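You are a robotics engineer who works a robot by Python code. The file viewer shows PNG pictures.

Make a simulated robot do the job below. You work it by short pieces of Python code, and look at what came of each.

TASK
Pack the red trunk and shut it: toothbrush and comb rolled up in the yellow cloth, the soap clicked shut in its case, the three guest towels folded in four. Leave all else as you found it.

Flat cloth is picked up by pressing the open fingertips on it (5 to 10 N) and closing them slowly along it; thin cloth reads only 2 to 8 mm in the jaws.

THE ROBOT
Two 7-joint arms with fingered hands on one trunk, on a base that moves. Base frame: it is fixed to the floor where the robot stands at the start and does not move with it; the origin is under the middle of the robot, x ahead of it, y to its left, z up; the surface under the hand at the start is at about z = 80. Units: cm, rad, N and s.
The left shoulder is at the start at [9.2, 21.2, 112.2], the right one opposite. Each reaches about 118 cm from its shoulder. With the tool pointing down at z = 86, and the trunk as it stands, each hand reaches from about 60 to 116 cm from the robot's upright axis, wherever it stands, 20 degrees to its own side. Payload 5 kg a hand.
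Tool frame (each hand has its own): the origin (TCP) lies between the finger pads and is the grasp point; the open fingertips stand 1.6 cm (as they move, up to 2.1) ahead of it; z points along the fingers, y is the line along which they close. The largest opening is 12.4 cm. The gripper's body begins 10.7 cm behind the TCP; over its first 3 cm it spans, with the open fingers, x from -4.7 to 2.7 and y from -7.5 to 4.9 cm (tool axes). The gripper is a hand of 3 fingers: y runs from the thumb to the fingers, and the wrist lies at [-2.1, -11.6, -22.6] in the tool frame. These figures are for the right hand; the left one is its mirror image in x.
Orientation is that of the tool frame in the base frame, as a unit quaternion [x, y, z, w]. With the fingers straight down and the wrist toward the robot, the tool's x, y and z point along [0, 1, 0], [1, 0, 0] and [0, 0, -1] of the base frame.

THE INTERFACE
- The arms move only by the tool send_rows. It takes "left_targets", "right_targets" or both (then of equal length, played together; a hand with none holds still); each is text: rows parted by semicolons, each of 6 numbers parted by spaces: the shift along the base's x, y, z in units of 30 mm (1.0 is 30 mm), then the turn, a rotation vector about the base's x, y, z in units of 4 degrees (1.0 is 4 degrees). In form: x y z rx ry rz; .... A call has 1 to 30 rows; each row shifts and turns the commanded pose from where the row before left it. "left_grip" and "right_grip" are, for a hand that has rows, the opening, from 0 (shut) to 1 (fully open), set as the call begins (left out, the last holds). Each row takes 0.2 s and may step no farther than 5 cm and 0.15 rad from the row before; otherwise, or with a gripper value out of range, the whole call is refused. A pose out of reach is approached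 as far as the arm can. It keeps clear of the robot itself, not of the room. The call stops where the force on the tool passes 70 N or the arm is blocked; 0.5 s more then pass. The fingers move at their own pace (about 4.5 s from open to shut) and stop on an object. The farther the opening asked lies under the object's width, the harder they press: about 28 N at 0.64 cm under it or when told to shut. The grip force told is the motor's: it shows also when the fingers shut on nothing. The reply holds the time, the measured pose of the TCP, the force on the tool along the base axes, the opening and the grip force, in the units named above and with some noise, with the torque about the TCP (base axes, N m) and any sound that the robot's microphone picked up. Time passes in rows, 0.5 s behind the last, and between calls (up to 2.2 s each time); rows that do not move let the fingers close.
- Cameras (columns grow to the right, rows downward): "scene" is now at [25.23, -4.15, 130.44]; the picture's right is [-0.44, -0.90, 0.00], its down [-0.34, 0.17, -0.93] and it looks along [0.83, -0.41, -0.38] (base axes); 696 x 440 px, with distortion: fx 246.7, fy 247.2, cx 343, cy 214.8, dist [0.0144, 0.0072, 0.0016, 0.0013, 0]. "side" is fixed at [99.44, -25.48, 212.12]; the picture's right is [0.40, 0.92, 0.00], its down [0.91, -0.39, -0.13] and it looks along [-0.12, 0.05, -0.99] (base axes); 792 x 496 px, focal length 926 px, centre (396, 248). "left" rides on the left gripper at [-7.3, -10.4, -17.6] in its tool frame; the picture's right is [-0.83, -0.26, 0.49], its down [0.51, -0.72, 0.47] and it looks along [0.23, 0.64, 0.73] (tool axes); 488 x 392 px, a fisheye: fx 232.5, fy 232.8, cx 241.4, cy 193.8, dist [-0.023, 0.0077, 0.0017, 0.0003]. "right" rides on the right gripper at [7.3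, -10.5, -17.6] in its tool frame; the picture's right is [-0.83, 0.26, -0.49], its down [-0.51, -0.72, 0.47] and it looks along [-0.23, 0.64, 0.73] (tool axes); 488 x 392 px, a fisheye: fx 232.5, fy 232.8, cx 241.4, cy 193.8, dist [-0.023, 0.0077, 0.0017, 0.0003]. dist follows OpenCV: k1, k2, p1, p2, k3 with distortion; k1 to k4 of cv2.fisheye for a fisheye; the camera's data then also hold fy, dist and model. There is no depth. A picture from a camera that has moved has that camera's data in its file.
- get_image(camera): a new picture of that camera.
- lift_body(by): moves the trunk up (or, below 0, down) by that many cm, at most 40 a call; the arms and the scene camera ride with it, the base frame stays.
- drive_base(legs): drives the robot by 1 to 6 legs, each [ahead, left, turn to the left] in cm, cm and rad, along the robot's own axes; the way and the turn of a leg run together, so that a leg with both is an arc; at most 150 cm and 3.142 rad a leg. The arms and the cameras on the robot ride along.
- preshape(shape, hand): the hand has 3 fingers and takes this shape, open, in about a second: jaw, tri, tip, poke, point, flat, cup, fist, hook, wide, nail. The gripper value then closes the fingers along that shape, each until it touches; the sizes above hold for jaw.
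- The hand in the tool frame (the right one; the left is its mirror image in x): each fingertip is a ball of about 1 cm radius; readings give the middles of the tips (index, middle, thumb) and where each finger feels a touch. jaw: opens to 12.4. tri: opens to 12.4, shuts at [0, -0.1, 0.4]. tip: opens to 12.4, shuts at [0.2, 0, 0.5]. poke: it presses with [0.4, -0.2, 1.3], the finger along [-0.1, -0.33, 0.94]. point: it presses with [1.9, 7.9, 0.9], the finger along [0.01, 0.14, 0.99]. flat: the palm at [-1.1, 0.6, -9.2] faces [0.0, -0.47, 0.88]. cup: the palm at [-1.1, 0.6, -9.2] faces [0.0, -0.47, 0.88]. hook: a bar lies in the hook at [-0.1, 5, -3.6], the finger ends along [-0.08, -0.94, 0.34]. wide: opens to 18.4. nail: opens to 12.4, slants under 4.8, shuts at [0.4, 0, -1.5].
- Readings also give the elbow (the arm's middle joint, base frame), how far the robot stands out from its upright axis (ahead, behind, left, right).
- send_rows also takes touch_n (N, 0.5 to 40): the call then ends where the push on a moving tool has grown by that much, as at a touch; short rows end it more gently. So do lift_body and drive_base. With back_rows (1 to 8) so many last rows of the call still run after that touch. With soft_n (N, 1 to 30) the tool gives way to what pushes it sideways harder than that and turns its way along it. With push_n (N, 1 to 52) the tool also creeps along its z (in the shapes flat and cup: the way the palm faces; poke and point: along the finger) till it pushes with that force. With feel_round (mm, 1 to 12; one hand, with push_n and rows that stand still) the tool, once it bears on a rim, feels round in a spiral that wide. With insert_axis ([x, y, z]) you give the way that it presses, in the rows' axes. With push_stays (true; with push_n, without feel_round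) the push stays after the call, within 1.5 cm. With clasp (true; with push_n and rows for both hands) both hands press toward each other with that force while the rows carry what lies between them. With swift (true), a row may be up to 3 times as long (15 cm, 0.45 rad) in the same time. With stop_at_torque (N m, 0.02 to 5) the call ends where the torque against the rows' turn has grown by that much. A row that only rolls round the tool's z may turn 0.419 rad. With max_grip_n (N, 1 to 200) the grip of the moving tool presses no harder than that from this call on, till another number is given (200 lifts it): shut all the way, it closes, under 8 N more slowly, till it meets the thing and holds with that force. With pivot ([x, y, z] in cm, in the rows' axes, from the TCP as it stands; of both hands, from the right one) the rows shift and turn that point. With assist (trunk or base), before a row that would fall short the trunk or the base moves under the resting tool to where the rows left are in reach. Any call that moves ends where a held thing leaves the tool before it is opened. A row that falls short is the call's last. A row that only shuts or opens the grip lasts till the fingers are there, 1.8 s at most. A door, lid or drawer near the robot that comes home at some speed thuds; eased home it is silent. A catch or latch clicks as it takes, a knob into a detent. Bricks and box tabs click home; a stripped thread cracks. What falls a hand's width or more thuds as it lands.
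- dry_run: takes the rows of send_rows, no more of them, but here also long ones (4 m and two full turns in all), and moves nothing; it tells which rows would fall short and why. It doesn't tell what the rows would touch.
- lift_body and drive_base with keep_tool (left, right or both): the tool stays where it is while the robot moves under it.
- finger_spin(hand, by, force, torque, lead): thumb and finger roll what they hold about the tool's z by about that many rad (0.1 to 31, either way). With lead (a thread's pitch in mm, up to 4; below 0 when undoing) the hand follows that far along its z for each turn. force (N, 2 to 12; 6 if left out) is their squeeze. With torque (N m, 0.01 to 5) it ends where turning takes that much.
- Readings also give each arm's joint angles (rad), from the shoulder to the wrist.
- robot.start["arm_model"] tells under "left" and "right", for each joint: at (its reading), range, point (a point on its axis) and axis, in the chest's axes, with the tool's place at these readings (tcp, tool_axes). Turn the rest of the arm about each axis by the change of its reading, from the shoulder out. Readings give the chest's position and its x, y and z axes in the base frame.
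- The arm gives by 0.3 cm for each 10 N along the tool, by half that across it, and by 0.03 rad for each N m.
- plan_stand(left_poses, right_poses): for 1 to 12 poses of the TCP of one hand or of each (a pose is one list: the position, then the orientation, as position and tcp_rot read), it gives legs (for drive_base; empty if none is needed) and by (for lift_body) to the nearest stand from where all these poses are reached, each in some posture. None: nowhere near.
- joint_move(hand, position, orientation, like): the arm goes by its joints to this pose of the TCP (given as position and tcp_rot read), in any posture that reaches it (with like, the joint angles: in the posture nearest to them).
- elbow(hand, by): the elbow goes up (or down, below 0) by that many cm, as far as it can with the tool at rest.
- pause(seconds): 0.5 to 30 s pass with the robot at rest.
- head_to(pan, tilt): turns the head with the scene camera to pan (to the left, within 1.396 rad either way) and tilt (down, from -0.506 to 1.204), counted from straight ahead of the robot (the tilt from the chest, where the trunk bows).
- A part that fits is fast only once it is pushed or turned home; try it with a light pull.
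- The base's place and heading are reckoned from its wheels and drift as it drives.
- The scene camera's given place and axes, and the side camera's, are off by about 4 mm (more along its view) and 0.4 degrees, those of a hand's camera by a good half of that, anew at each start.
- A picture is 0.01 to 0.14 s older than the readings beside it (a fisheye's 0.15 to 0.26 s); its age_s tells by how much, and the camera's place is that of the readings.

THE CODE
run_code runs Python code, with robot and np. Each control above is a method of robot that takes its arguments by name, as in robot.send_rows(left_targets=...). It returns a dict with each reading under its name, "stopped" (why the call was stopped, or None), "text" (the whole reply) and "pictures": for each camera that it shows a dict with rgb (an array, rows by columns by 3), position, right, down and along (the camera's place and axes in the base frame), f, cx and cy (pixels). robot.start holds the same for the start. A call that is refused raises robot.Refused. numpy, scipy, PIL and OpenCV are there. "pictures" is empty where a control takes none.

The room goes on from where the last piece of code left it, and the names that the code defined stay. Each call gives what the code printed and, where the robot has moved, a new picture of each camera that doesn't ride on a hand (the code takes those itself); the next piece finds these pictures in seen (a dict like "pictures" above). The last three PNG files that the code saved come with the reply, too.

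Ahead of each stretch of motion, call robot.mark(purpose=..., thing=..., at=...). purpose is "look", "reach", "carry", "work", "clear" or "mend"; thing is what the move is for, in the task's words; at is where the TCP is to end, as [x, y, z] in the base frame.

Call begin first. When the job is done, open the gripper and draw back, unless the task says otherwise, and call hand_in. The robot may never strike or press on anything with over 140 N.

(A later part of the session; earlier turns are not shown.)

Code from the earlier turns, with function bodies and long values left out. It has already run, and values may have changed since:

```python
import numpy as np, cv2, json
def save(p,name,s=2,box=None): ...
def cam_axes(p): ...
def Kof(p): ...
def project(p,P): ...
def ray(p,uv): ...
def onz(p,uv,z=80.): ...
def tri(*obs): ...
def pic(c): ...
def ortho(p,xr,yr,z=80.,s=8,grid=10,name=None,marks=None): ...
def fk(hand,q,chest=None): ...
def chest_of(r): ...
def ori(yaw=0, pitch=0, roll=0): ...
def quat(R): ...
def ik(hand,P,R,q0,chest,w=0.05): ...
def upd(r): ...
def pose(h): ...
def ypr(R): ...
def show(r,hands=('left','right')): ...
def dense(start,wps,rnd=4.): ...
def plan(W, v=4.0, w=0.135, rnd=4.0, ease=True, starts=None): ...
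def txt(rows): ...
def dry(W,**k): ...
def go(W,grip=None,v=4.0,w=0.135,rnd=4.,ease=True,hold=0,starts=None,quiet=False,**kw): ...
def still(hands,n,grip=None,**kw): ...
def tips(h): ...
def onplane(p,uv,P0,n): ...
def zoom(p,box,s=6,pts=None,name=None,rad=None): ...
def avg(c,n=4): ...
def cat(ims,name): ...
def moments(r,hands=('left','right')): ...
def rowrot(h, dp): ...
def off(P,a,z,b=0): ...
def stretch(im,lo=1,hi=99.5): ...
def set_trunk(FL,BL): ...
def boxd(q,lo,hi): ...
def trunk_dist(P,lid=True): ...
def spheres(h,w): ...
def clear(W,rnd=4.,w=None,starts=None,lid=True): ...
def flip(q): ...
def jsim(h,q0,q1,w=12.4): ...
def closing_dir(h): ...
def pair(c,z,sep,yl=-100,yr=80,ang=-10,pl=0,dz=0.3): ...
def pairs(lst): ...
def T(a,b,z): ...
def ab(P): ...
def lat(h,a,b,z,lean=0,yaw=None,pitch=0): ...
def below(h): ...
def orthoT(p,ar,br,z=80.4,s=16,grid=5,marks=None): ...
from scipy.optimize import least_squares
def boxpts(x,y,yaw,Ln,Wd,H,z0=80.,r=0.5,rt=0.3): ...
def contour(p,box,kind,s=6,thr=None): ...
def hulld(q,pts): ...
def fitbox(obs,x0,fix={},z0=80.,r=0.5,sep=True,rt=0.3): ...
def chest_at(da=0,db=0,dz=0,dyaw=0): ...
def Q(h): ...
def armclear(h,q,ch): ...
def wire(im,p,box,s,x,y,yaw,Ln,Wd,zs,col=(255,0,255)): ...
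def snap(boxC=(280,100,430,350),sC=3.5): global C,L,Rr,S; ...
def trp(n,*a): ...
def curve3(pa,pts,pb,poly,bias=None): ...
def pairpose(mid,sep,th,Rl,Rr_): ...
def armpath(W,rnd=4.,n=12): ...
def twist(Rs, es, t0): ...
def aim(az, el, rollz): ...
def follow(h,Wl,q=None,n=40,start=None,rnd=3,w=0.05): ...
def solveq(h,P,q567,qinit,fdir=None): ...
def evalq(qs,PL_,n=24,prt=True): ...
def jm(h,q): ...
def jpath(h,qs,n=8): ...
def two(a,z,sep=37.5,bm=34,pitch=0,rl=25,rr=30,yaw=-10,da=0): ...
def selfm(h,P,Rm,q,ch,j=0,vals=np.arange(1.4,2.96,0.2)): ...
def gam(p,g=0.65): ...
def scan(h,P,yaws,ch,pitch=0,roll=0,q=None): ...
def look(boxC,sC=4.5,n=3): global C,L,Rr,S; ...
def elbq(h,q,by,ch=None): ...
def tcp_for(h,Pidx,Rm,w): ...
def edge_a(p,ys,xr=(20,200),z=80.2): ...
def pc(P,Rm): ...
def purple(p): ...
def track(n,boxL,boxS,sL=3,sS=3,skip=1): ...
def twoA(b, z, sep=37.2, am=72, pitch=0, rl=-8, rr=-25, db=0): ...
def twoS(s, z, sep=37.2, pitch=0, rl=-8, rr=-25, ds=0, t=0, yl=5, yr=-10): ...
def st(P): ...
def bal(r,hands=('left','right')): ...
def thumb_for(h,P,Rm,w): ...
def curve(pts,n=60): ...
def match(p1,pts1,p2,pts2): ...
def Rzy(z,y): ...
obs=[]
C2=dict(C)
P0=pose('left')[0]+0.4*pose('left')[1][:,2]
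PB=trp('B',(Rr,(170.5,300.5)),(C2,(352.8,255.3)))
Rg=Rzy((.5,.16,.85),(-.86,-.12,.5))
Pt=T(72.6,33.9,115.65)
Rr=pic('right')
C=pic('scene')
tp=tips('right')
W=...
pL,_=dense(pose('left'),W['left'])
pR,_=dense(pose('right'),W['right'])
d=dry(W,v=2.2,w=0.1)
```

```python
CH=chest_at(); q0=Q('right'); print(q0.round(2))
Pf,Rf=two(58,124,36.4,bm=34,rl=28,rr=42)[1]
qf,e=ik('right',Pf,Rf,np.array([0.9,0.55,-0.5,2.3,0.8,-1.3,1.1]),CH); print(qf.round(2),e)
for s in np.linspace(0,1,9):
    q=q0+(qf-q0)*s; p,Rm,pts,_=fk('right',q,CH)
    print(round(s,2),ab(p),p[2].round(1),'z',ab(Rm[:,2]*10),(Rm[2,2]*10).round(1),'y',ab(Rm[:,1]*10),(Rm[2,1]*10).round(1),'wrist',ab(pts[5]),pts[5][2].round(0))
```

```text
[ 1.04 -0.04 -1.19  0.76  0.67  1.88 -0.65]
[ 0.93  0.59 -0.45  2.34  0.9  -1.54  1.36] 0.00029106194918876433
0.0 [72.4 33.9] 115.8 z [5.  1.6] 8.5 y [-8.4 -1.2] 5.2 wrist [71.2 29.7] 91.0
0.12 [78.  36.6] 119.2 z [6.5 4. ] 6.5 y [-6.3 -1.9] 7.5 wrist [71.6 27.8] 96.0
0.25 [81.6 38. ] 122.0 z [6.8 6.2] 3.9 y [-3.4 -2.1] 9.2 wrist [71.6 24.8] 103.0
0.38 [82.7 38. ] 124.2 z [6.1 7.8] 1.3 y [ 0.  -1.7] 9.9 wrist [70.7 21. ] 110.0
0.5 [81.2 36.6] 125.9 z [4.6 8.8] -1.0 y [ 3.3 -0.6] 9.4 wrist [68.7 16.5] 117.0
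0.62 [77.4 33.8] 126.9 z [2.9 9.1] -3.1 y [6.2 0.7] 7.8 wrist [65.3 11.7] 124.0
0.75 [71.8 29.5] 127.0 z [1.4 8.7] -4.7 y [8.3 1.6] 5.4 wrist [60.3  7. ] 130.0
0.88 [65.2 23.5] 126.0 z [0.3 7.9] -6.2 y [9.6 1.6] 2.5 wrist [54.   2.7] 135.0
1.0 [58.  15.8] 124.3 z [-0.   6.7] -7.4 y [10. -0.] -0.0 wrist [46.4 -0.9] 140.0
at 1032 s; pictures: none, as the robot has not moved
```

```python
from scipy.interpolate import CubicSpline
ss=np.linspace(0,1,9)
pr=CubicSpline([0,.25,.5,.75,1],[pose('right')[0],T(70,28,116.5),T(66,22,118.5),T(61.5,17.8,121.5),Pf])
WR=[]
for s in ss[1:]:
    qi=q0+(qf-q0)*s
    def f(x): return np.r_[fk('right',np.r_[x,qi[4:]],CH)[0]-pr(s),0.5*(x-qi[:4])]
    x=least_squares(f,qi[:4]).x; p,Rm,pts,_=fk('right',np.r_[x,qi[4:]],CH); WR.append((pr(s),Rm))
    print(round(s,2),np.r_[x,qi[4:]].round(1),'z',ab(Rm[:,2]*10),(Rm[2,2]*10).round(1),'y',ab(Rm[:,1]*10),(Rm[2,1]*10).round(1),'wr',pts[5][2].round(0))
WR[-1]=(Pf,Rf)
Lf=two(58,124,36.4,bm=34,rl=28,rr=42)[0]
plf=CubicSpline([0,.25,.5,.75,1],[pose('left')[0],T(73.5,34,151),T(69,40,144),T(63,47,134),Lf[0]])
WL=[(plf(s),ori(np.interp(s,[0,.7,1],[72,2,-10]),np.interp(s,[0,.7,1],[30,5,0]),np.interp(s,[0,1],[0,-28]))) for s in ss[1:]]
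W={'left':WL,'right':WR}
pL,_=dense(pose('left'),W['left']); pR,_=dense(pose('right'),W['right']); print(np.linalg.norm(pL-pR,axis=1)[::50].round(1))
d=dry(W,v=2.2,w=0.1); print(clear(W,w=0),armpath(W)); print(follow('right',WR,n=17).round(1)[::2])
```

```text
0.12 [ 0.9  0.2 -1.1  1.2  0.7  1.5 -0.4] z [6.4 4.2] 6.5 y [-6.  -2.6] 7.6 wr 93.0
0.25 [ 0.8  0.4 -1.   1.5  0.7  1.  -0.2] z [6.4 6.6] 3.8 y [-3.  -2.5] 9.2 wr 97.0
0.38 [ 0.7  0.6 -0.9  1.8  0.8  0.6  0.1] z [5.6 8.3] 0.8 y [ 0.2 -1.1] 9.9 wr 104.0
0.5 [ 0.7  0.7 -0.8  2.   0.8  0.2  0.4] z [4.3 8.7] -2.2 y [3.1 0.8] 9.5 wr 112.0
0.62 [ 0.7  0.8 -0.7  2.1  0.8 -0.3  0.6] z [3.  8.3] -4.6 y [5.7 2.3] 7.9 wr 120.0
0.75 [ 0.8  0.8 -0.6  2.3  0.8 -0.7  0.9] z [1.9 7.6] -6.2 y [7.9 2.6] 5.5 wr 128.0
0.88 [ 0.9  0.7 -0.5  2.3  0.9 -1.1  1.1] z [0.9 7. ] -7.1 y [9.4 1.7] 2.9 wr 134.0
1.0 [ 0.9  0.6 -0.5  2.3  0.9 -1.5  1.4] z [-0.   6.7] -7.4 y [10. -0.] -0.0 wr 140.0
[37.5 37.2 36.7 36.  35.  34.  32.9 32.  31.2 30.8 30.7 31.  31.7 32.7 33.8 35.  36.4]
31 rows: every row is in reach
left fingertips at the last pose, as now bent (base frame): [[66.9, 40.6, 123.7], [66.6, 45.8, 129.7], [65.6, 41.8, 123.5]]
right fingertips at the last pose, as now bent (base frame): [[60.5, 6.1, 124.3], [58.4, 0.3, 128.5], [58.6, 6.1, 124.1]]
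{'left': (41.5, 14, 0.0), 'right': (5.2, 13, 0.0)} {'left': (45.9, np.float64(0.0), 0.0, [22.0, 82.0, 140.0], [2.7, 1.5, -2.3, 2.1, 1.7, -0.8, 0.7]), 'right': (3.3, np.float64(1.7), 0.0, [26.0, -42.0, 158.0], [2.5, 0.8, -2.5, 2.2, 2.8, 0.2, 0.2])}
[[  0.    1.   -0.   -1.2   0.8   0.7   1.9  -0.7   0.   40.   -5.8 105.3]
 [  1.    1.    0.2  -1.3   1.2   0.8   1.5  -0.5   0.   36.  -17.7 103.1]
 [  2.    1.    0.5  -1.3   1.5   1.    1.2  -0.3   0.   32.6 -28.4 105.6]
 [  3.    1.1   0.7  -1.3   1.8   1.2   0.9  -0.2   0.   29.4 -37.3 111. ]
 [  4.    1.1   0.9  -1.3   2.    1.5   0.5  -0.1   0.   26.  -43.4 116.7]
 [  5.    1.4   1.   -1.5   2.1   2.2   0.3  -0.5   0.   25.1 -47.5 126.5]
 [  6.    2.    1.   -2.    2.3   2.8   0.4  -0.7   0.   25.3 -48.2 139.6]
 [  7.    2.5   0.8  -2.5   2.3   2.8   0.4  -0.1   1.3  26.  -42.1 157.7]
 [  8.    2.5   0.8  -2.5   2.2   2.8   0.2   0.2   8.   26.  -41.8 158.1]]
at 1032 s; pictures: scene, side
```

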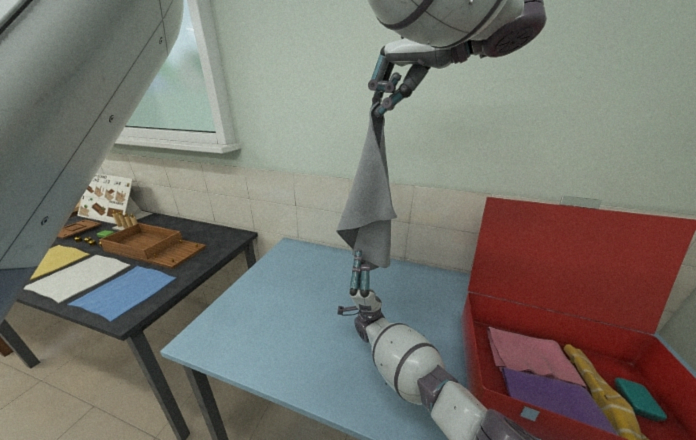

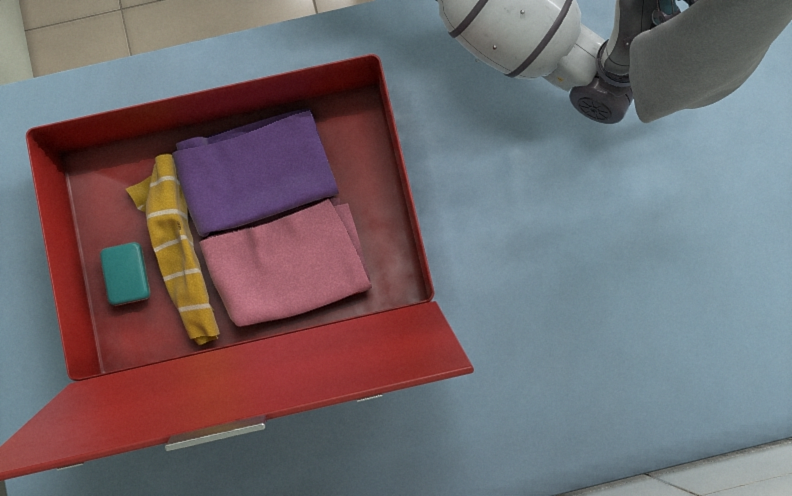

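```python
robot.mark(purpose='carry',thing='grey guest towel',at=Lf[0].round(1).tolist())
r=go({'left':WL[:3],'right':WR[:3]},v=2.0,w=0.1)
print(Q('right').round(2),Q('left').round(2))
C=pic('scene'); Rr=pic('right')
cat([zoom(gam(C),(290,90,460,330),4),cv2.resize(gam(Rr)['rgb'],None,fx=2.2,fy=2.2)],'a.png')
```

```text
t 1035.2 stopped: None
  left [76.88, 23.7, 147.97] ypr [ 34.4  16.9 -10.6] F [-1.0, 0.0, -0.1] w 0.0 gf 19.8 elb [39.69, 58.88, 165.0]
  right [71.44, 12.66, 117.41] ypr [-91.   83.6 137.5] F [1.2, 1.1, 1.1] w 0.0 gf 20.2 elb [29.3, -37.21, 110.81]
  > left joints allow a turn about the tool's z of: [4.363, -1.745]
  > right joints allow a turn about the tool's z of: [1.745, -5.76]
[ 1.06  0.68 -1.34  1.79  1.18  0.86 -0.16] [ 2.62  0.66 -2.    1.87  1.27 -1.58  1.84]
at 1035 s; pictures: scene, side, a.png
```

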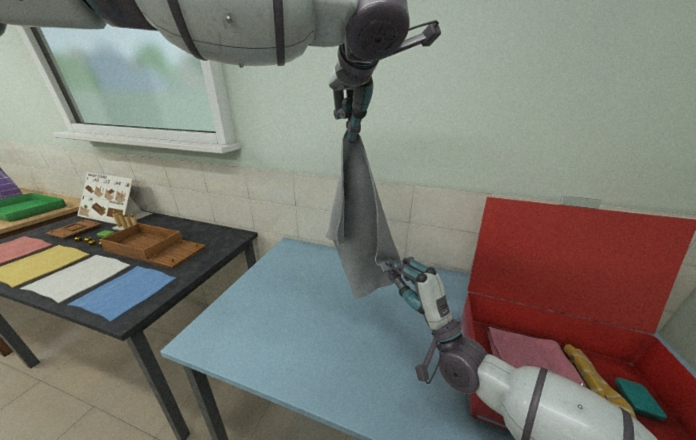

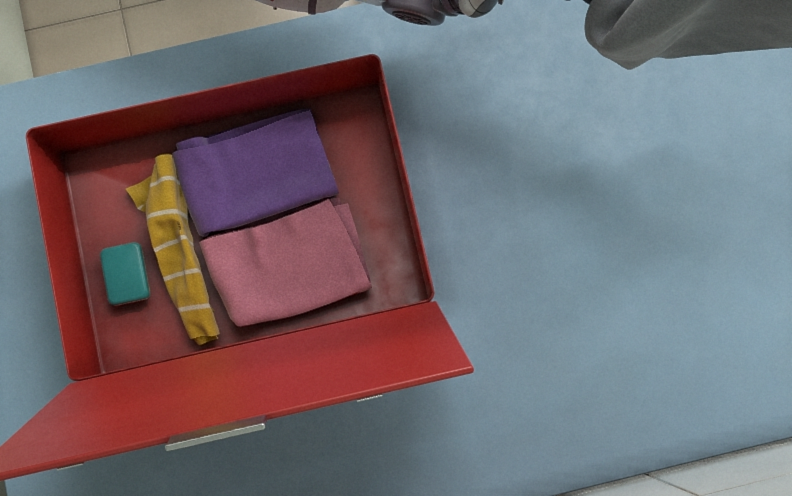

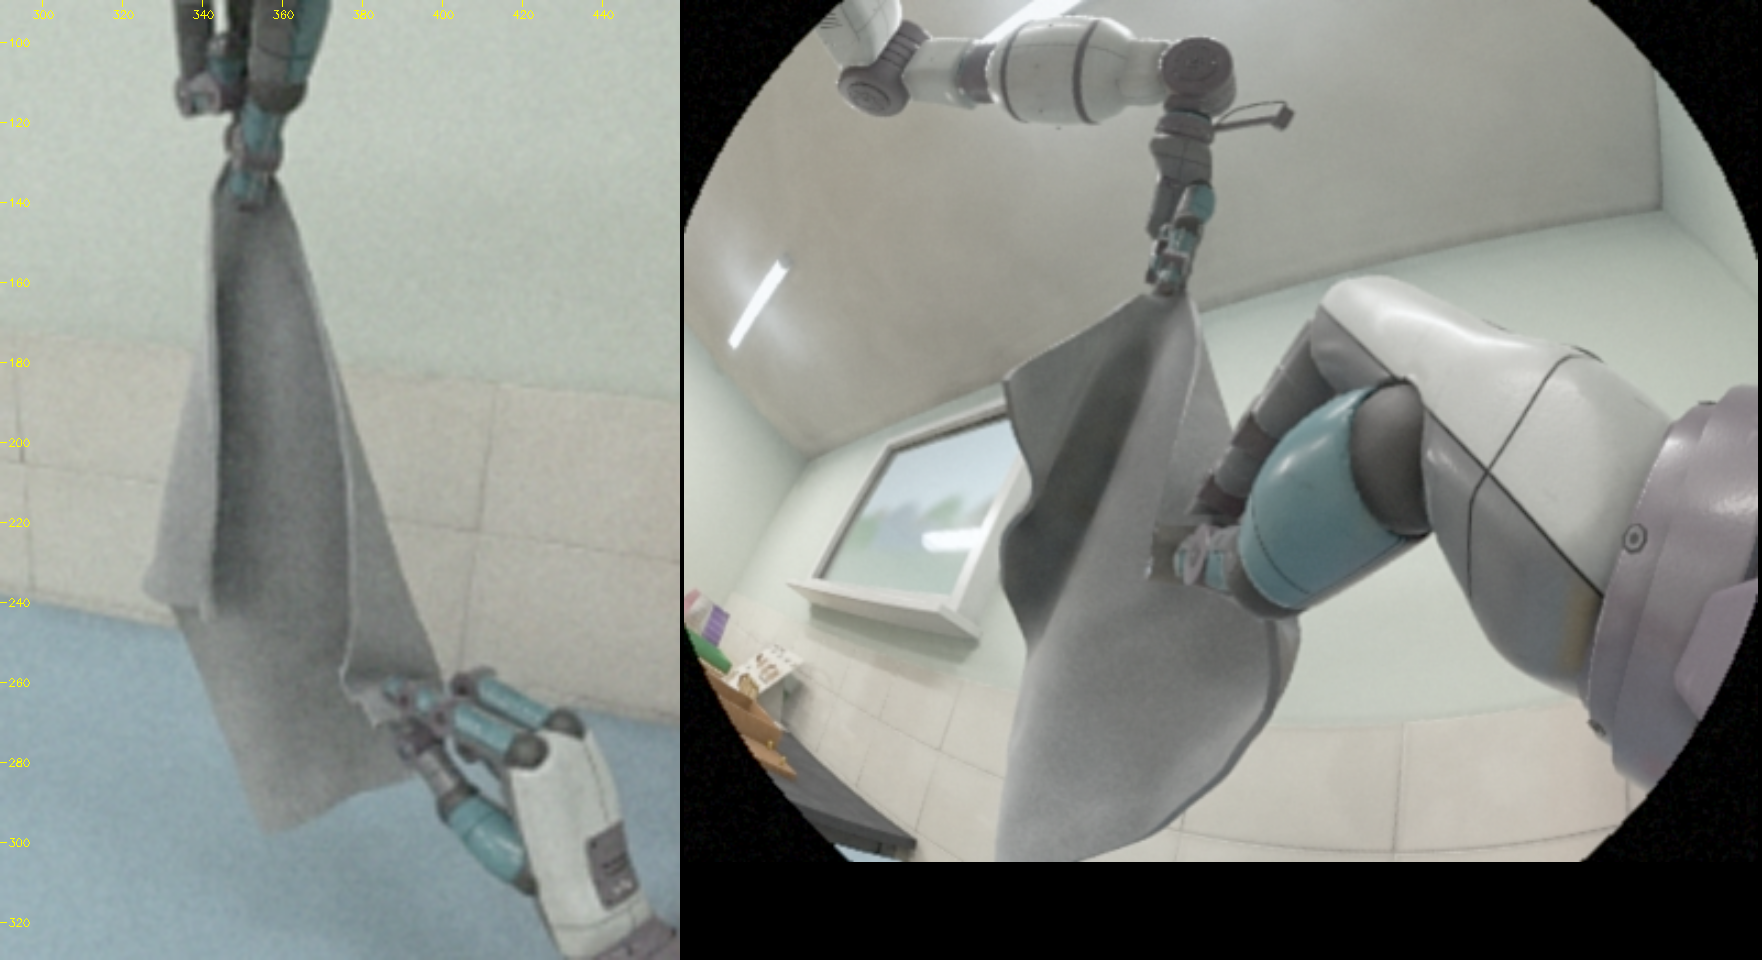

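```python
q1=Q('right'); p1=pose('right')[0]
pr2=CubicSpline([0,.35,.7,1],[p1,T(64.5,20.5,119.5),T(60.5,17.3,122),Pf])
qf2,e=ik('right',Pf,Rf,np.array([1.3,0.9,-1.1,2.3,1.1,-1.0,0.9]),CH); print(qf2.round(2),e)
WR2=[]; q=q1.copy(); n=10
for k in range(1,n+1):
    s=k/n; wq=np.array([np.interp(s,[0,.6,1],[q1[4],q1[4]-0.05,qf2[4]]),np.interp(s,[0,1],[q1[5],qf2[5]]),np.interp(s,[0,1],[q1[6],qf2[6]])])
    def f(x): return np.r_[fk('right',np.r_[x,wq],CH)[0]-pr2(s),0.5*(x-q[:4])]
    x=least_squares(f,q[:4]).x; q=np.r_[x,wq]; p,Rm,pts,_=fk('right',q,CH); WR2.append((pr2(s),Rm))
    print(round(s,2),q.round(1),'z',ab(Rm[:,2]*10),(Rm[2,2]*10).round(1),'y',ab(Rm[:,1]*10),(Rm[2,1]*10).round(1))
WR2[-1]=(Pf,Rf)
print(follow('right',WR2,n=41).round(1)[::4])
```

```text
[ 1.29  0.92 -0.92  2.34  0.99 -1.18  1.62] 0.0001123469498248195
0.1 [ 1.1  0.8 -1.3  1.9  1.2  0.7  0. ] z [4.5 8.9] -0.7 y [ 1.7 -0.1] 9.9
0.2 [ 1.1  0.8 -1.3  1.9  1.2  0.4  0.2] z [3.5 9.1] -2.1 y [3.2 1. ] 9.4
0.3 [ 1.1  0.9 -1.2  2.   1.2  0.2  0.4] z [2.4 9.1] -3.4 y [4.6 2. ] 8.7
0.4 [ 1.1  0.9 -1.2  2.1  1.1  0.   0.6] z [1.5 8.8] -4.5 y [5.9 2.8] 7.6
0.5 [ 1.2  1.  -1.1  2.1  1.1 -0.2  0.7] z [0.7 8.4] -5.4 y [7.1 3.4] 6.2
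0.6 [ 1.2  1.  -1.1  2.2  1.1 -0.4  0.9] z [0.1 8. ] -6.1 y [8.1 3.5] 4.7
0.7 [ 1.2  1.  -1.1  2.2  1.1 -0.6  1.1] z [-0.2  7.5] -6.6 y [8.9 3.2] 3.3
0.8 [ 1.3  1.  -1.   2.3  1.1 -0.8  1.3] z [-0.3  7.1] -7.1 y [9.5 2.5] 2.1
0.9 [ 1.3  1.  -1.   2.3  1.  -1.   1.4] z [-0.3  6.7] -7.4 y [9.8 1.4] 1.0
1.0 [ 1.3  0.9 -1.   2.3  1.  -1.2  1.6] z [0.  6.5] -7.6 y [10.   0.1] 0.1
[[  0.    1.1   0.7  -1.3   1.8   1.2   0.9  -0.2   0.   29.3 -37.2 110.8]
 [  1.    1.1   0.8  -1.4   1.9   1.2   0.7  -0.    0.   28.3 -40.7 114.8]
 [  2.    1.2   0.9  -1.4   1.9   1.3   0.5   0.1   0.   27.3 -43.5 118.5]
 [  3.    1.3   0.9  -1.4   2.    1.3   0.4   0.2   0.   26.1 -45.5 121.9]
 [  4.    1.3   1.   -1.4   2.1   1.5   0.2   0.3   0.   24.9 -46.9 124. ]
 [  5.    1.7   1.   -1.7   2.1   2.    0.1  -0.    0.   25.6 -48.1 132.5]
 [  6.    2.1   1.   -2.1   2.2   2.4   0.2  -0.1   0.   26.1 -47.5 142.2]
 [  7.    2.4   0.9  -2.4   2.2   2.6   0.2  -0.1   0.   26.2 -45.1 151.3]
 [  8.    2.5   0.8  -2.5   2.3   2.8   0.3  -0.1   0.4  25.8 -41.7 158.5]
 [  9.    2.5   0.8  -2.5   2.2   2.8   0.2   0.    4.5  25.9 -41.7 158.4]
 [ 10.    2.5   0.8  -2.5   2.2   2.8   0.2   0.2   8.   26.  -41.8 158.1]]
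at 1035 s; pictures: none, as the robot has not moved
```

```python
q=q1.copy(); WR2=[]; n=24
for k in range(1,n+1):
    s=k/n
    tgt=np.array([np.interp(s,[0,.3,1],[q1[4],0.85,0.95]),np.interp(s,[0,1],[q1[5],-1.15]),np.interp(s,[0,.3,1],[q1[6],0.65,1.6])])
    wq=q[4:]+np.clip(tgt-q[4:],-.16,.16)
    def f(x): return np.r_[fk('right',np.r_[x,wq],CH)[0]-pr2(s),0.5*(x-q[:4])]
    x=least_squares(f,q[:4]).x; Rm=fk('right',np.r_[x,wq],CH)[1]
    q,e=ik('right',pr2(s),Rm,q,CH); WR2.append((pr2(s),Rm))
    if k%2==0: print(round(s,2),q.round(2),'z',ab(Rm[:,2]*10),(Rm[2,2]*10).round(1),'y',ab(Rm[:,1]*10),(Rm[2,1]*10).round(1))
WR3=WR2[1:20:2]+[(Pf,Rf)]
print(follow('right',WR3,n=45,rnd=1).round(1)[::4])
d=dry({'right':WR3},v=2,w=0.08,rnd=1)
```

```text
0.08 [ 1.17  0.78 -1.41  1.84  1.14  0.73  0.04] z [4.3 9. ] -0.6 y [1.  0.2] 9.9
0.17 [ 1.33  0.86 -1.52  1.89  1.06  0.56  0.25] z [3.2 9.1] -2.6 y [1.7 2.1] 9.6
0.25 [ 1.51  0.92 -1.63  1.94  1.    0.39  0.44] z [2.5 8.6] -4.4 y [2.4 3.9] 8.9
0.33 [ 1.68  0.95 -1.74  2.01  0.98  0.22  0.56] z [2.1 7.7] -6.0 y [3.1 5.3] 7.9
0.42 [ 1.77  0.97 -1.76  2.07  1.01  0.03  0.61] z [2.  6.8] -7.0 y [4. 6.] 6.9
0.5 [ 1.72  1.   -1.65  2.14  0.97 -0.17  0.69] z [2.1 6.1] -7.6 y [4.7 6.2] 6.3
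0.58 [ 1.65  1.02 -1.53  2.19  0.92 -0.33  0.89] z [1.6 6. ] -7.8 y [6.2 5.6] 5.5
0.67 [ 1.61  1.03 -1.45  2.23  0.91 -0.49  1.13] z [0.9 6.2] -7.8 y [7.9 4.4] 4.4
0.75 [ 1.63  1.03 -1.42  2.27  0.91 -0.65  1.26] z [0.7 5.9] -8.1 y [8.6 3.7] 3.5
0.83 [ 1.67  1.01 -1.41  2.31  0.93 -0.81  1.38] z [0.7 5.4] -8.4 y [9.2 2.9] 2.6
0.92 [ 1.71  0.98 -1.4   2.33  0.94 -0.98  1.49] z [0.7 5. ] -8.6 y [9.6 2. ] 1.9
1.0 [ 1.76  0.94 -1.4   2.35  0.95 -1.14  1.6 ] z [0.8 4.5] -8.9 y [9.9 1. ] 1.4
[[  0.    1.1   0.7  -1.3   1.8   1.2   0.9  -0.2   0.   29.3 -37.2 110.8]
 [  1.    1.2   0.8  -1.4   1.8   1.1   0.7   0.    0.   29.2 -40.7 115.7]
 [  2.    1.3   0.9  -1.5   1.9   1.1   0.6   0.2   0.   29.1 -43.6 121.7]
 [  3.    1.5   0.9  -1.6   1.9   1.    0.4   0.4   0.   28.9 -45.4 127.6]
 [  4.    1.7   0.9  -1.7   2.    1.    0.2   0.6   0.   28.5 -46.5 132.6]
 [  5.    1.8   1.   -1.8   2.1   1.    0.    0.6   0.   27.6 -47.1 135.2]
 [  6.    1.7   1.   -1.6   2.1   1.   -0.2   0.7   0.   26.5 -47.7 134. ]
 [  7.    1.6   1.   -1.5   2.2   0.9  -0.3   0.9   0.   25.5 -48.1 132.3]
 [  8.    1.6   1.   -1.4   2.2   0.9  -0.5   1.1   0.   25.  -48.3 131.5]
 [  9.    1.6   1.   -1.4   2.3   0.9  -0.7   1.3   0.   25.2 -48.3 132.2]
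 [ 10.    1.7   1.   -1.4   2.3   0.9  -0.8   1.4   0.   26.  -47.9 133.2]
 [ 11.    1.6   1.   -1.3   2.3   1.   -1.    1.8   0.   25.8 -48.  133.1]]
30 rows: every row is in reach
right fingertips at the last pose, as now bent (base frame): [[60.4, 6.1, 124.2], [58.6, 0.1, 128.8], [58.6, 6.0, 124.0]]
at 1038 s; pictures: scene, side
```

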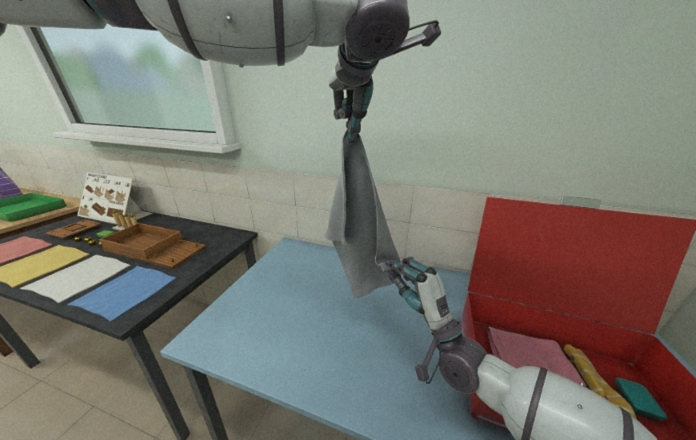

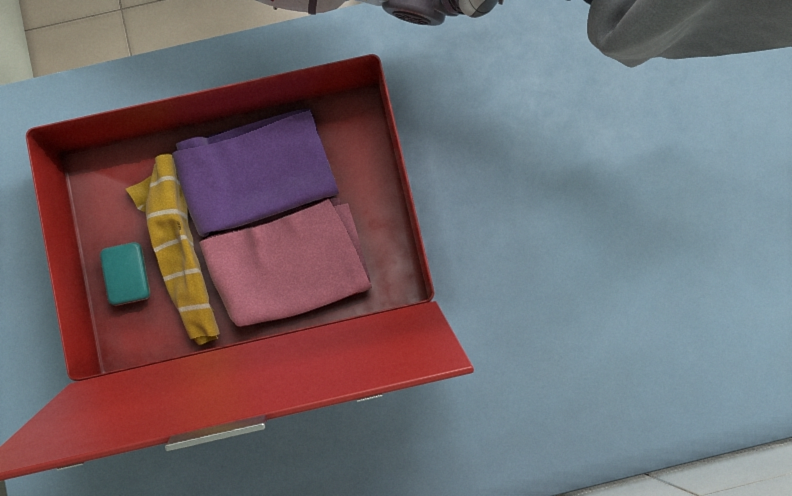

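```python
pl2=CubicSpline([0,.2,.42,.7,1],[pose('left')[0],T(68,42,140),T(64,47.5,131.5),T(60.5,50.5,126),Lf[0]])
sl=[k/12 for k in range(1,11)]+[1]
WL3=[(pl2(s),ori(np.interp(s,[0,.6,1],[34.4,-2,-10]),np.interp(s,[0,.6,1],[17,3,0]),np.interp(s,[0,.6,1],[-10.6,-24,-28]))) for s in sl]
W={'left':WL3,'right':WR3}
pL,_=dense(pose('left'),W['left'],1); pR,_=dense(pose('right'),W['right'],1); print(np.linalg.norm(pL-pR,axis=1)[::100].round(1))
d=dry(W,v=2.2,w=0.09,rnd=1)
if 'every row' in d['text']:
    r=go(W,v=2.2,w=0.09,rnd=1,hold=2)
    print(Q('right').round(2),Q('left').round(2))
    look((220,150,480,400),4,n=1)
```

```text
[32.9 31.  29.6 28.9 29.1 30.  31.1 32.1 33.1 33.9 34.8 36.4]
27 rows: every row is in reach
left fingertips at the last pose, as now bent (base frame): [[66.8, 40.6, 123.7], [66.6, 45.8, 129.7], [65.4, 41.8, 123.4]]
right fingertips at the last pose, as now bent (base frame): [[60.5, 6.1, 124.2], [58.6, 0.1, 128.8], [58.6, 6.1, 124.0]]
t 1046.0 stopped: None
  left [66.13, 41.34, 123.98] ypr [-10.1   0.1 -28. ] F [-1.0, 0.0, 0.3] w 0.0 gf 20.3 elb [21.81, 82.32, 138.4]
  right [59.87, 5.56, 124.26] ypr [-10.1   0.   41.8] F [-0.1, -0.2, -0.8] w 0.0 gf 20.0 elb [26.1, -47.9, 132.01]
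  > left_mean force: [-1.1, -0.13, 0.24]
  > right_mean force: [-0.32, -0.32, -0.85]
  > left joints allow a turn about the tool's z of: [3.491, -2.793]
  > right joints allow a turn about the tool's z of: [1.571, -0.698]
[ 1.6   1.   -1.27  2.34  1.   -1.01  1.75] [ 2.41  1.5  -2.07  2.1   1.67 -0.88  0.72]
at 1046 s; pictures: scene, side, a.png, b.png
```

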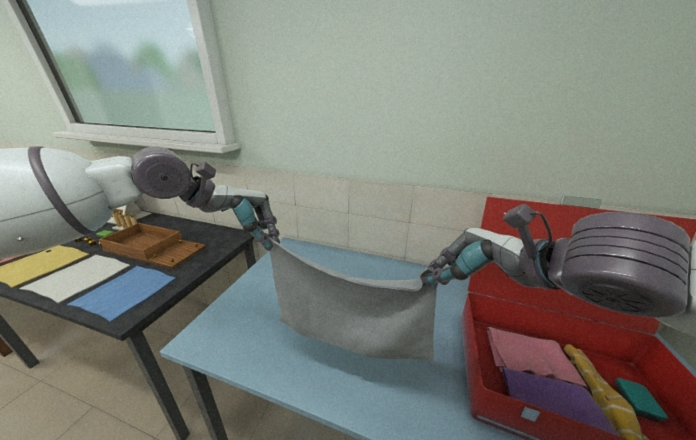

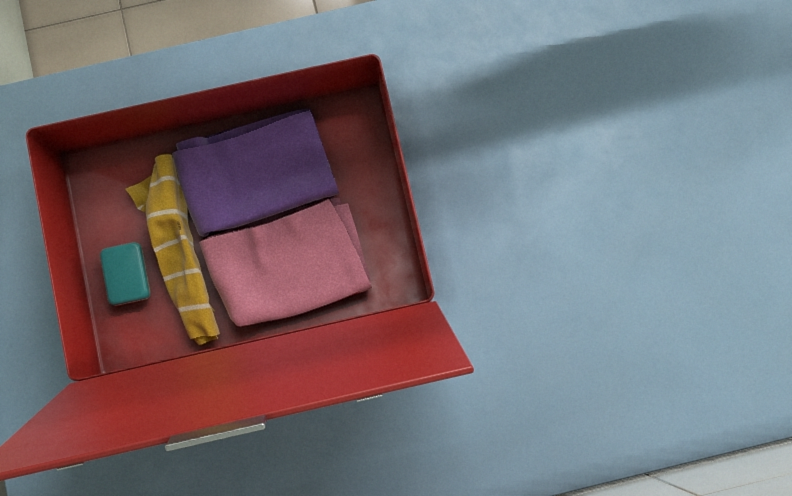

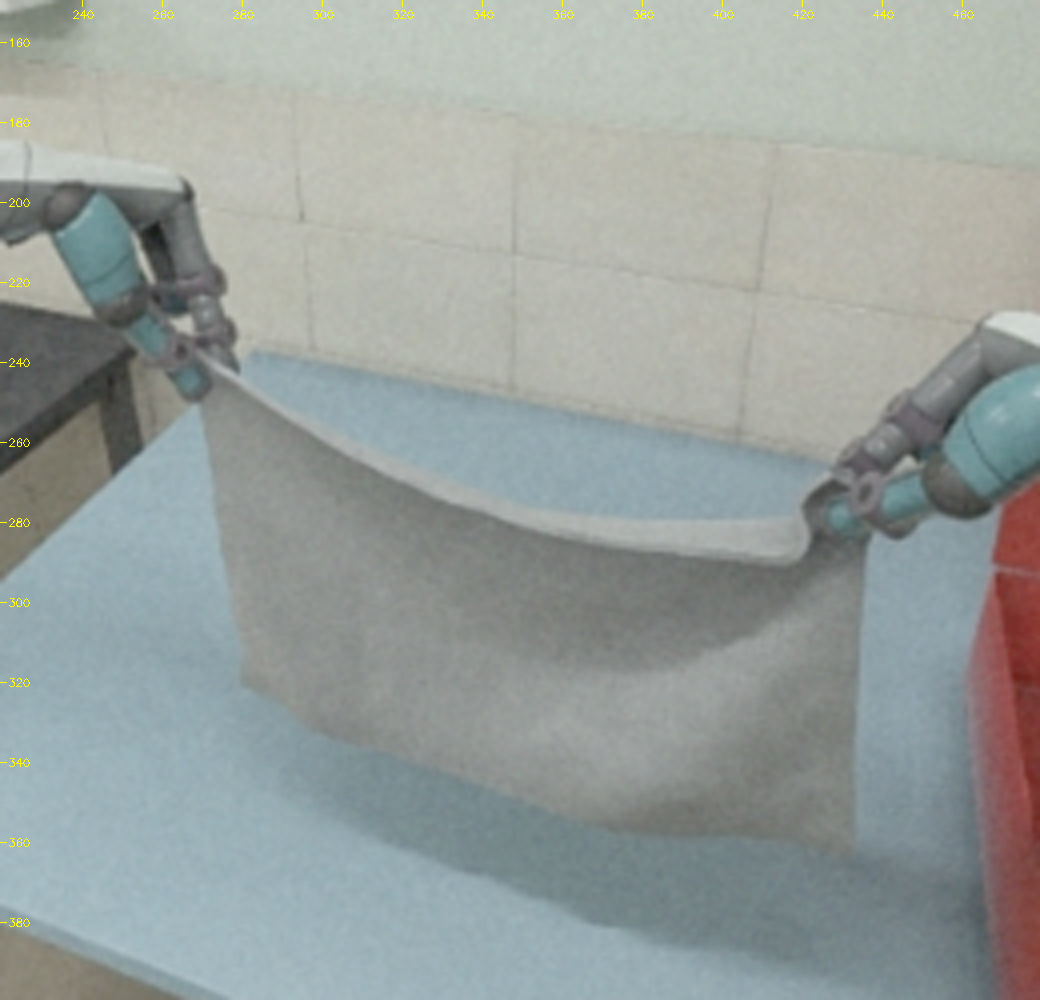

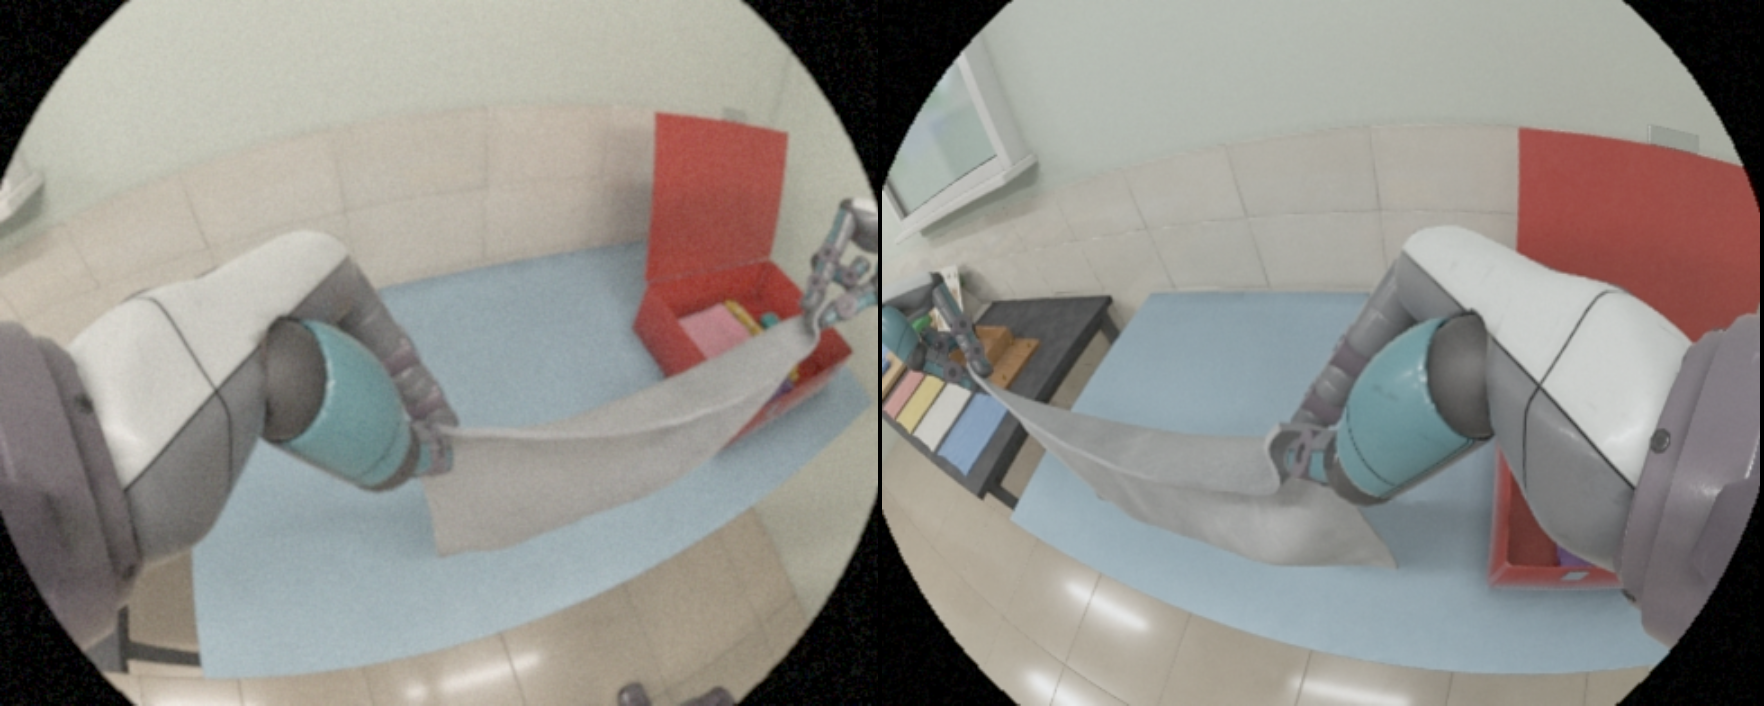

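```python
BM=46
def tw(a,z,pitch=0,sep=37.6,da=0,rr=58,db=0): return two(a,z,sep,bm=BM+db,pitch=pitch,rl=28,rr=rr,da=da)
Wall=pairs([tw(54,118),tw(53,111),tw(53,106),tw(61,99.5),tw(71,91),tw(79.5,87),tw(75,90.3),tw(67.5,90.5,-3),tw(61.8,87.5,-6),tw(59.1,83.3,-8)])
d=dry(Wall,v=2.4); print(clear(Wall,w=0),armpath(Wall))
for h in Wall:
    for row in follow(h,Wall[h],n=8): print(row.round(1),armclear(h,row[1:8],CH)[0])
```

```text
35 rows: every row is in reach
left fingertips at the last pose, as now bent (base frame): [[70.1, 52.8, 82.9], [70.7, 57.9, 89.0], [68.6, 54.0, 82.9]]
right fingertips at the last pose, as now bent (base frame): [[63.5, 17.1, 83.6], [61.8, 10.0, 86.4], [61.6, 17.0, 83.5]]
{'left': (4.4, 9, 10.0), 'right': (3.0, 13, 5.96)} {'left': (16.6, np.float64(10.0), 0.0, [31.0, 79.0, 132.0], [1.7, 1.3, -2.2, 1.6, 2.3, -0.3, -0.2]), 'right': (0.9, np.float64(6.1), 0.0, [25.0, -37.0, 106.0], [0.9, 0.7, -1.4, 1.8, 0.2, -0.4, 2.1])}
[  0.    2.4   1.5  -2.1   2.1   1.7  -0.9   0.7   0.   21.8  82.3 138.4] [np.float64(74.8), np.float64(55.8)]
[  1.4   2.4   1.7  -2.1   2.    1.8  -0.9   0.3   0.   13.1  83.7 131.9] [np.float64(74.8), np.float64(47.3)]
[  2.8   2.3   1.7  -2.3   2.    1.8  -0.7   0.2   0.   13.2  83.7 131.9] [np.float64(74.8), np.float64(39.1)]
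[  4.3   2.    1.4  -2.2   1.7   2.1  -0.4  -0.    0.   27.6  80.4 135.9] [np.float64(74.8), np.float64(29.4)]
[  5.7   1.5   1.1  -1.9   1.2   2.5  -0.4  -0.4   0.   39.9  72.2 128.7] [np.float64(74.7), np.float64(20.5)]
[  7.1   1.6   1.1  -1.9   1.3   2.4  -0.4  -0.3   0.   37.4  74.5 130.9] [np.float64(74.8), np.float64(22.6)]
[  8.6   1.7   1.3  -2.1   1.5   2.2  -0.4  -0.1   0.   31.6  78.4 132.8] [np.float64(74.8), np.float64(22.0)]
[ 10.    1.6   1.3  -2.1   1.6   2.3  -0.3  -0.2   0.   30.4  78.9 131.5] [np.float64(74.8), np.float64(17.0)]
[  0.    1.6   1.   -1.3   2.3   1.   -1.    1.8   0.   26.1 -47.9 132. ] [np.float64(40.6), np.float64(40.1)]
[  1.4   1.2   0.8  -1.2   2.4   0.4  -0.9   2.1   0.   29.1 -41.9 117.5] [np.float64(28.1), np.float64(27.6)]
[  2.8   1.1   0.8  -1.3   2.3   0.3  -0.8   2.1   0.   26.  -41.4 113.1] [np.float64(27.4), np.float64(24.6)]
[  4.3   1.1   0.7  -1.3   2.    0.3  -0.5   2.    0.   28.  -38.9 111.4] [np.float64(25.2), np.float64(11.6)]
[  5.7   1.2   0.6  -1.5   1.5   0.4  -0.2   2.    0.   34.8 -33.2 112.2] [np.float64(21.6), np.float64(1.4)]
[  7.1   1.1   0.6  -1.4   1.6   0.3  -0.3   2.    0.   33.1 -35.  112.1] [np.float64(22.4), np.float64(3.1)]
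[  8.6   1.    0.7  -1.4   1.8   0.3  -0.4   2.    0.   28.1 -37.2 109.4] [np.float64(24.2), np.float64(5.4)]
[ 10.    0.9   0.7  -1.4   1.8   0.2  -0.4   2.1   0.   24.7 -36.7 106.1] [np.float64(25.6), np.float64(6.6)]
at 1047 s; pictures: scene, side
```

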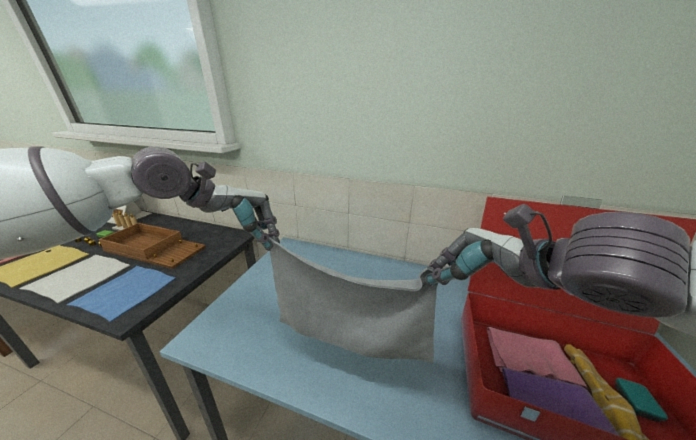

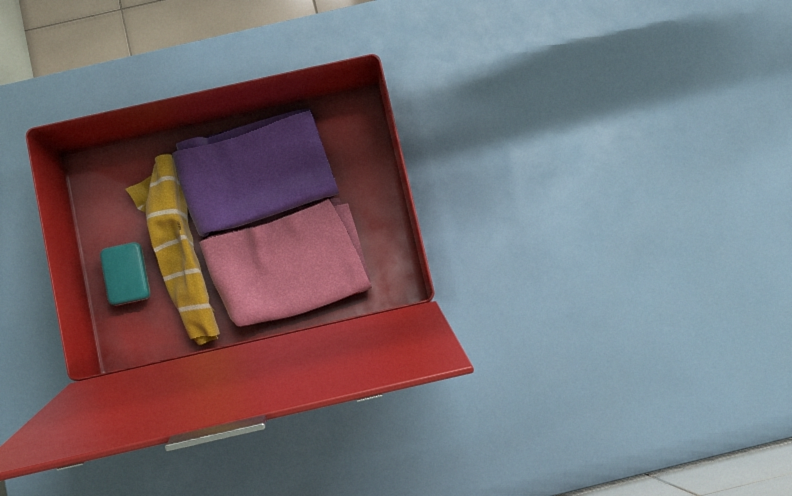

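```python
BM=52
W=pairs([tw(54,124,sep=37.6,rr=57)])
d=dry(W,v=1.8)
if 'every row' in d['text']:
    robot.mark(purpose='carry',thing='grey guest towel',at=tw(54,112)[0][0].round(1).tolist())
    r=go(W,v=1.8)
    show(robot.lift_body(by=-12)); CH=chest_at()
    look((150,170,420,420),3.8,n=1)
    Wall=pairs([tw(53,106,rr=56),tw(61,99.5,rr=55),tw(71,91,rr=52),tw(79.5,87,rr=50),tw(75,90.3,rr=52),tw(67.5,90.5,-3,rr=54),tw(61.8,87.5,-6,rr=56),tw(59.1,83.3,-8,rr=56)])
    d=dry(Wall,v=2.4); print(clear(Wall,w=0),armpath(Wall))
    for h in Wall:
        for row in follow(h,Wall[h],n=6): print(row.round(1),armclear(h,row[1:8],CH)[0])
```

```text
13 rows: every row is in reach
left fingertips at the last pose, as now bent (base frame): [[66.1, 59.6, 123.7], [65.9, 64.8, 129.7], [64.7, 60.8, 123.5]]
right fingertips at the last pose, as now bent (base frame): [[59.6, 23.9, 124.3], [57.5, 16.9, 127.1], [57.7, 23.8, 124.0]]
t 1050.3 stopped: None
  left [65.42, 60.36, 124.07] ypr [-10.1   0.1 -28. ] F [-1.0, -0.1, -0.3] w 0.0 gf 20.0 elb [13.99, 83.68, 132.7]
  right [58.93, 23.31, 124.29] ypr [-10.    0.1  57.2] F [0.1, -0.5, -0.5] w 0.0 gf 20.1 elb [37.7, -37.11, 124.22]
  > left joints allow a turn about the tool's z of: [2.618, -2.967]
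  > right joints allow a turn about the tool's z of: [1.396, -6.283]
t 1052.4 stopped: None
  left [65.39, 60.35, 112.16] ypr [ -9.7  -0.2 -27.7] F [-0.8, -0.1, -0.2] w 0.0 gf 20.0 elb [12.68, 83.0, 128.8]
  right [58.9, 23.32, 112.32] ypr [-9.7 -0.1 57.2] F [0.0, -0.2, -0.6] w 0.0 gf 19.7 elb [38.3, -22.2, 88.61]
27 rows: every row is in reach
left fingertips at the last pose, as now bent (base frame): [[71.2, 58.7, 82.7], [71.8, 63.8, 88.8], [69.7, 59.9, 82.7]]
right fingertips at the last pose, as now bent (base frame): [[64.6, 23.0, 83.5], [63.0, 16.0, 86.6], [62.8, 22.9, 83.4]]
{'left': (4.4, 9, 8.0), 'right': (4.0, 9, 8.0)} {'left': (16.6, np.float64(8.0), 0.0, [24.0, 82.0, 121.0], [1.4, 1.6, -1.3, 1.7, 2.0, -0.6, -0.0]), 'right': (-1.3, np.float64(4.2), 0.0, [22.0, -26.0, 81.0], [0.8, 0.4, -0.8, 2.1, 0.4, -1.0, 1.5])}
[  0.    1.6   1.8  -1.    1.9   2.1  -0.9   0.1   0.   12.7  82.9 128.8] [np.float64(64.6), np.float64(44.2)]
[  1.6   1.5   1.7  -1.1   1.9   2.1  -0.8   0.1   0.   17.   83.1 126.7] [np.float64(64.6), np.float64(34.0)]
[  3.2   1.5   1.4  -1.2   1.5   2.   -0.7   0.    0.   31.9  79.6 117.2] [np.float64(64.6), np.float64(22.1)]
[  4.8   1.5   1.3  -1.2   1.4   2.   -0.7  -0.    0.   34.7  78.2 115.8] [np.float64(64.6), np.float64(21.4)]
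[  6.4   1.5   1.5  -1.2   1.7   2.   -0.7   0.    0.   26.8  81.6 120.1] [np.float64(64.6), np.float64(22.0)]
[  8.    1.4   1.6  -1.3   1.7   2.   -0.6  -0.    0.   24.2  82.2 121.1] [np.float64(64.6), np.float64(16.6)]
[  0.    1.2   0.3  -0.7   2.5   0.5  -1.5   1.7   0.   38.3 -22.2  88.6] [np.float64(2.1), np.float64(1.6)]
[  1.6   1.    0.4  -0.8   2.4   0.4  -1.3   1.6   0.   32.  -25.1  85.3] [np.float64(17.7), np.float64(13.6)]
[  3.2   1.1   0.4  -0.8   1.9   0.5  -1.    1.3   0.   33.4 -25.4  86.3] [np.float64(16.3), np.float64(2.3)]
[  4.8   1.1   0.4  -0.8   1.8   0.6  -0.9   1.3   0.   34.7 -25.   87.1] [np.float64(15.0), np.float64(0.2)]
[  6.4   1.    0.4  -0.8   2.1   0.5  -1.    1.4   0.   28.6 -25.9  83.7] [np.float64(20.9), np.float64(4.9)]
[  8.    0.8   0.4  -0.8   2.1   0.4  -1.    1.5   0.   22.3 -26.   81.1] [np.float64(27.0), np.float64(4.9)]
at 1054 s; pictures: scene, side, a.png, b.png
```

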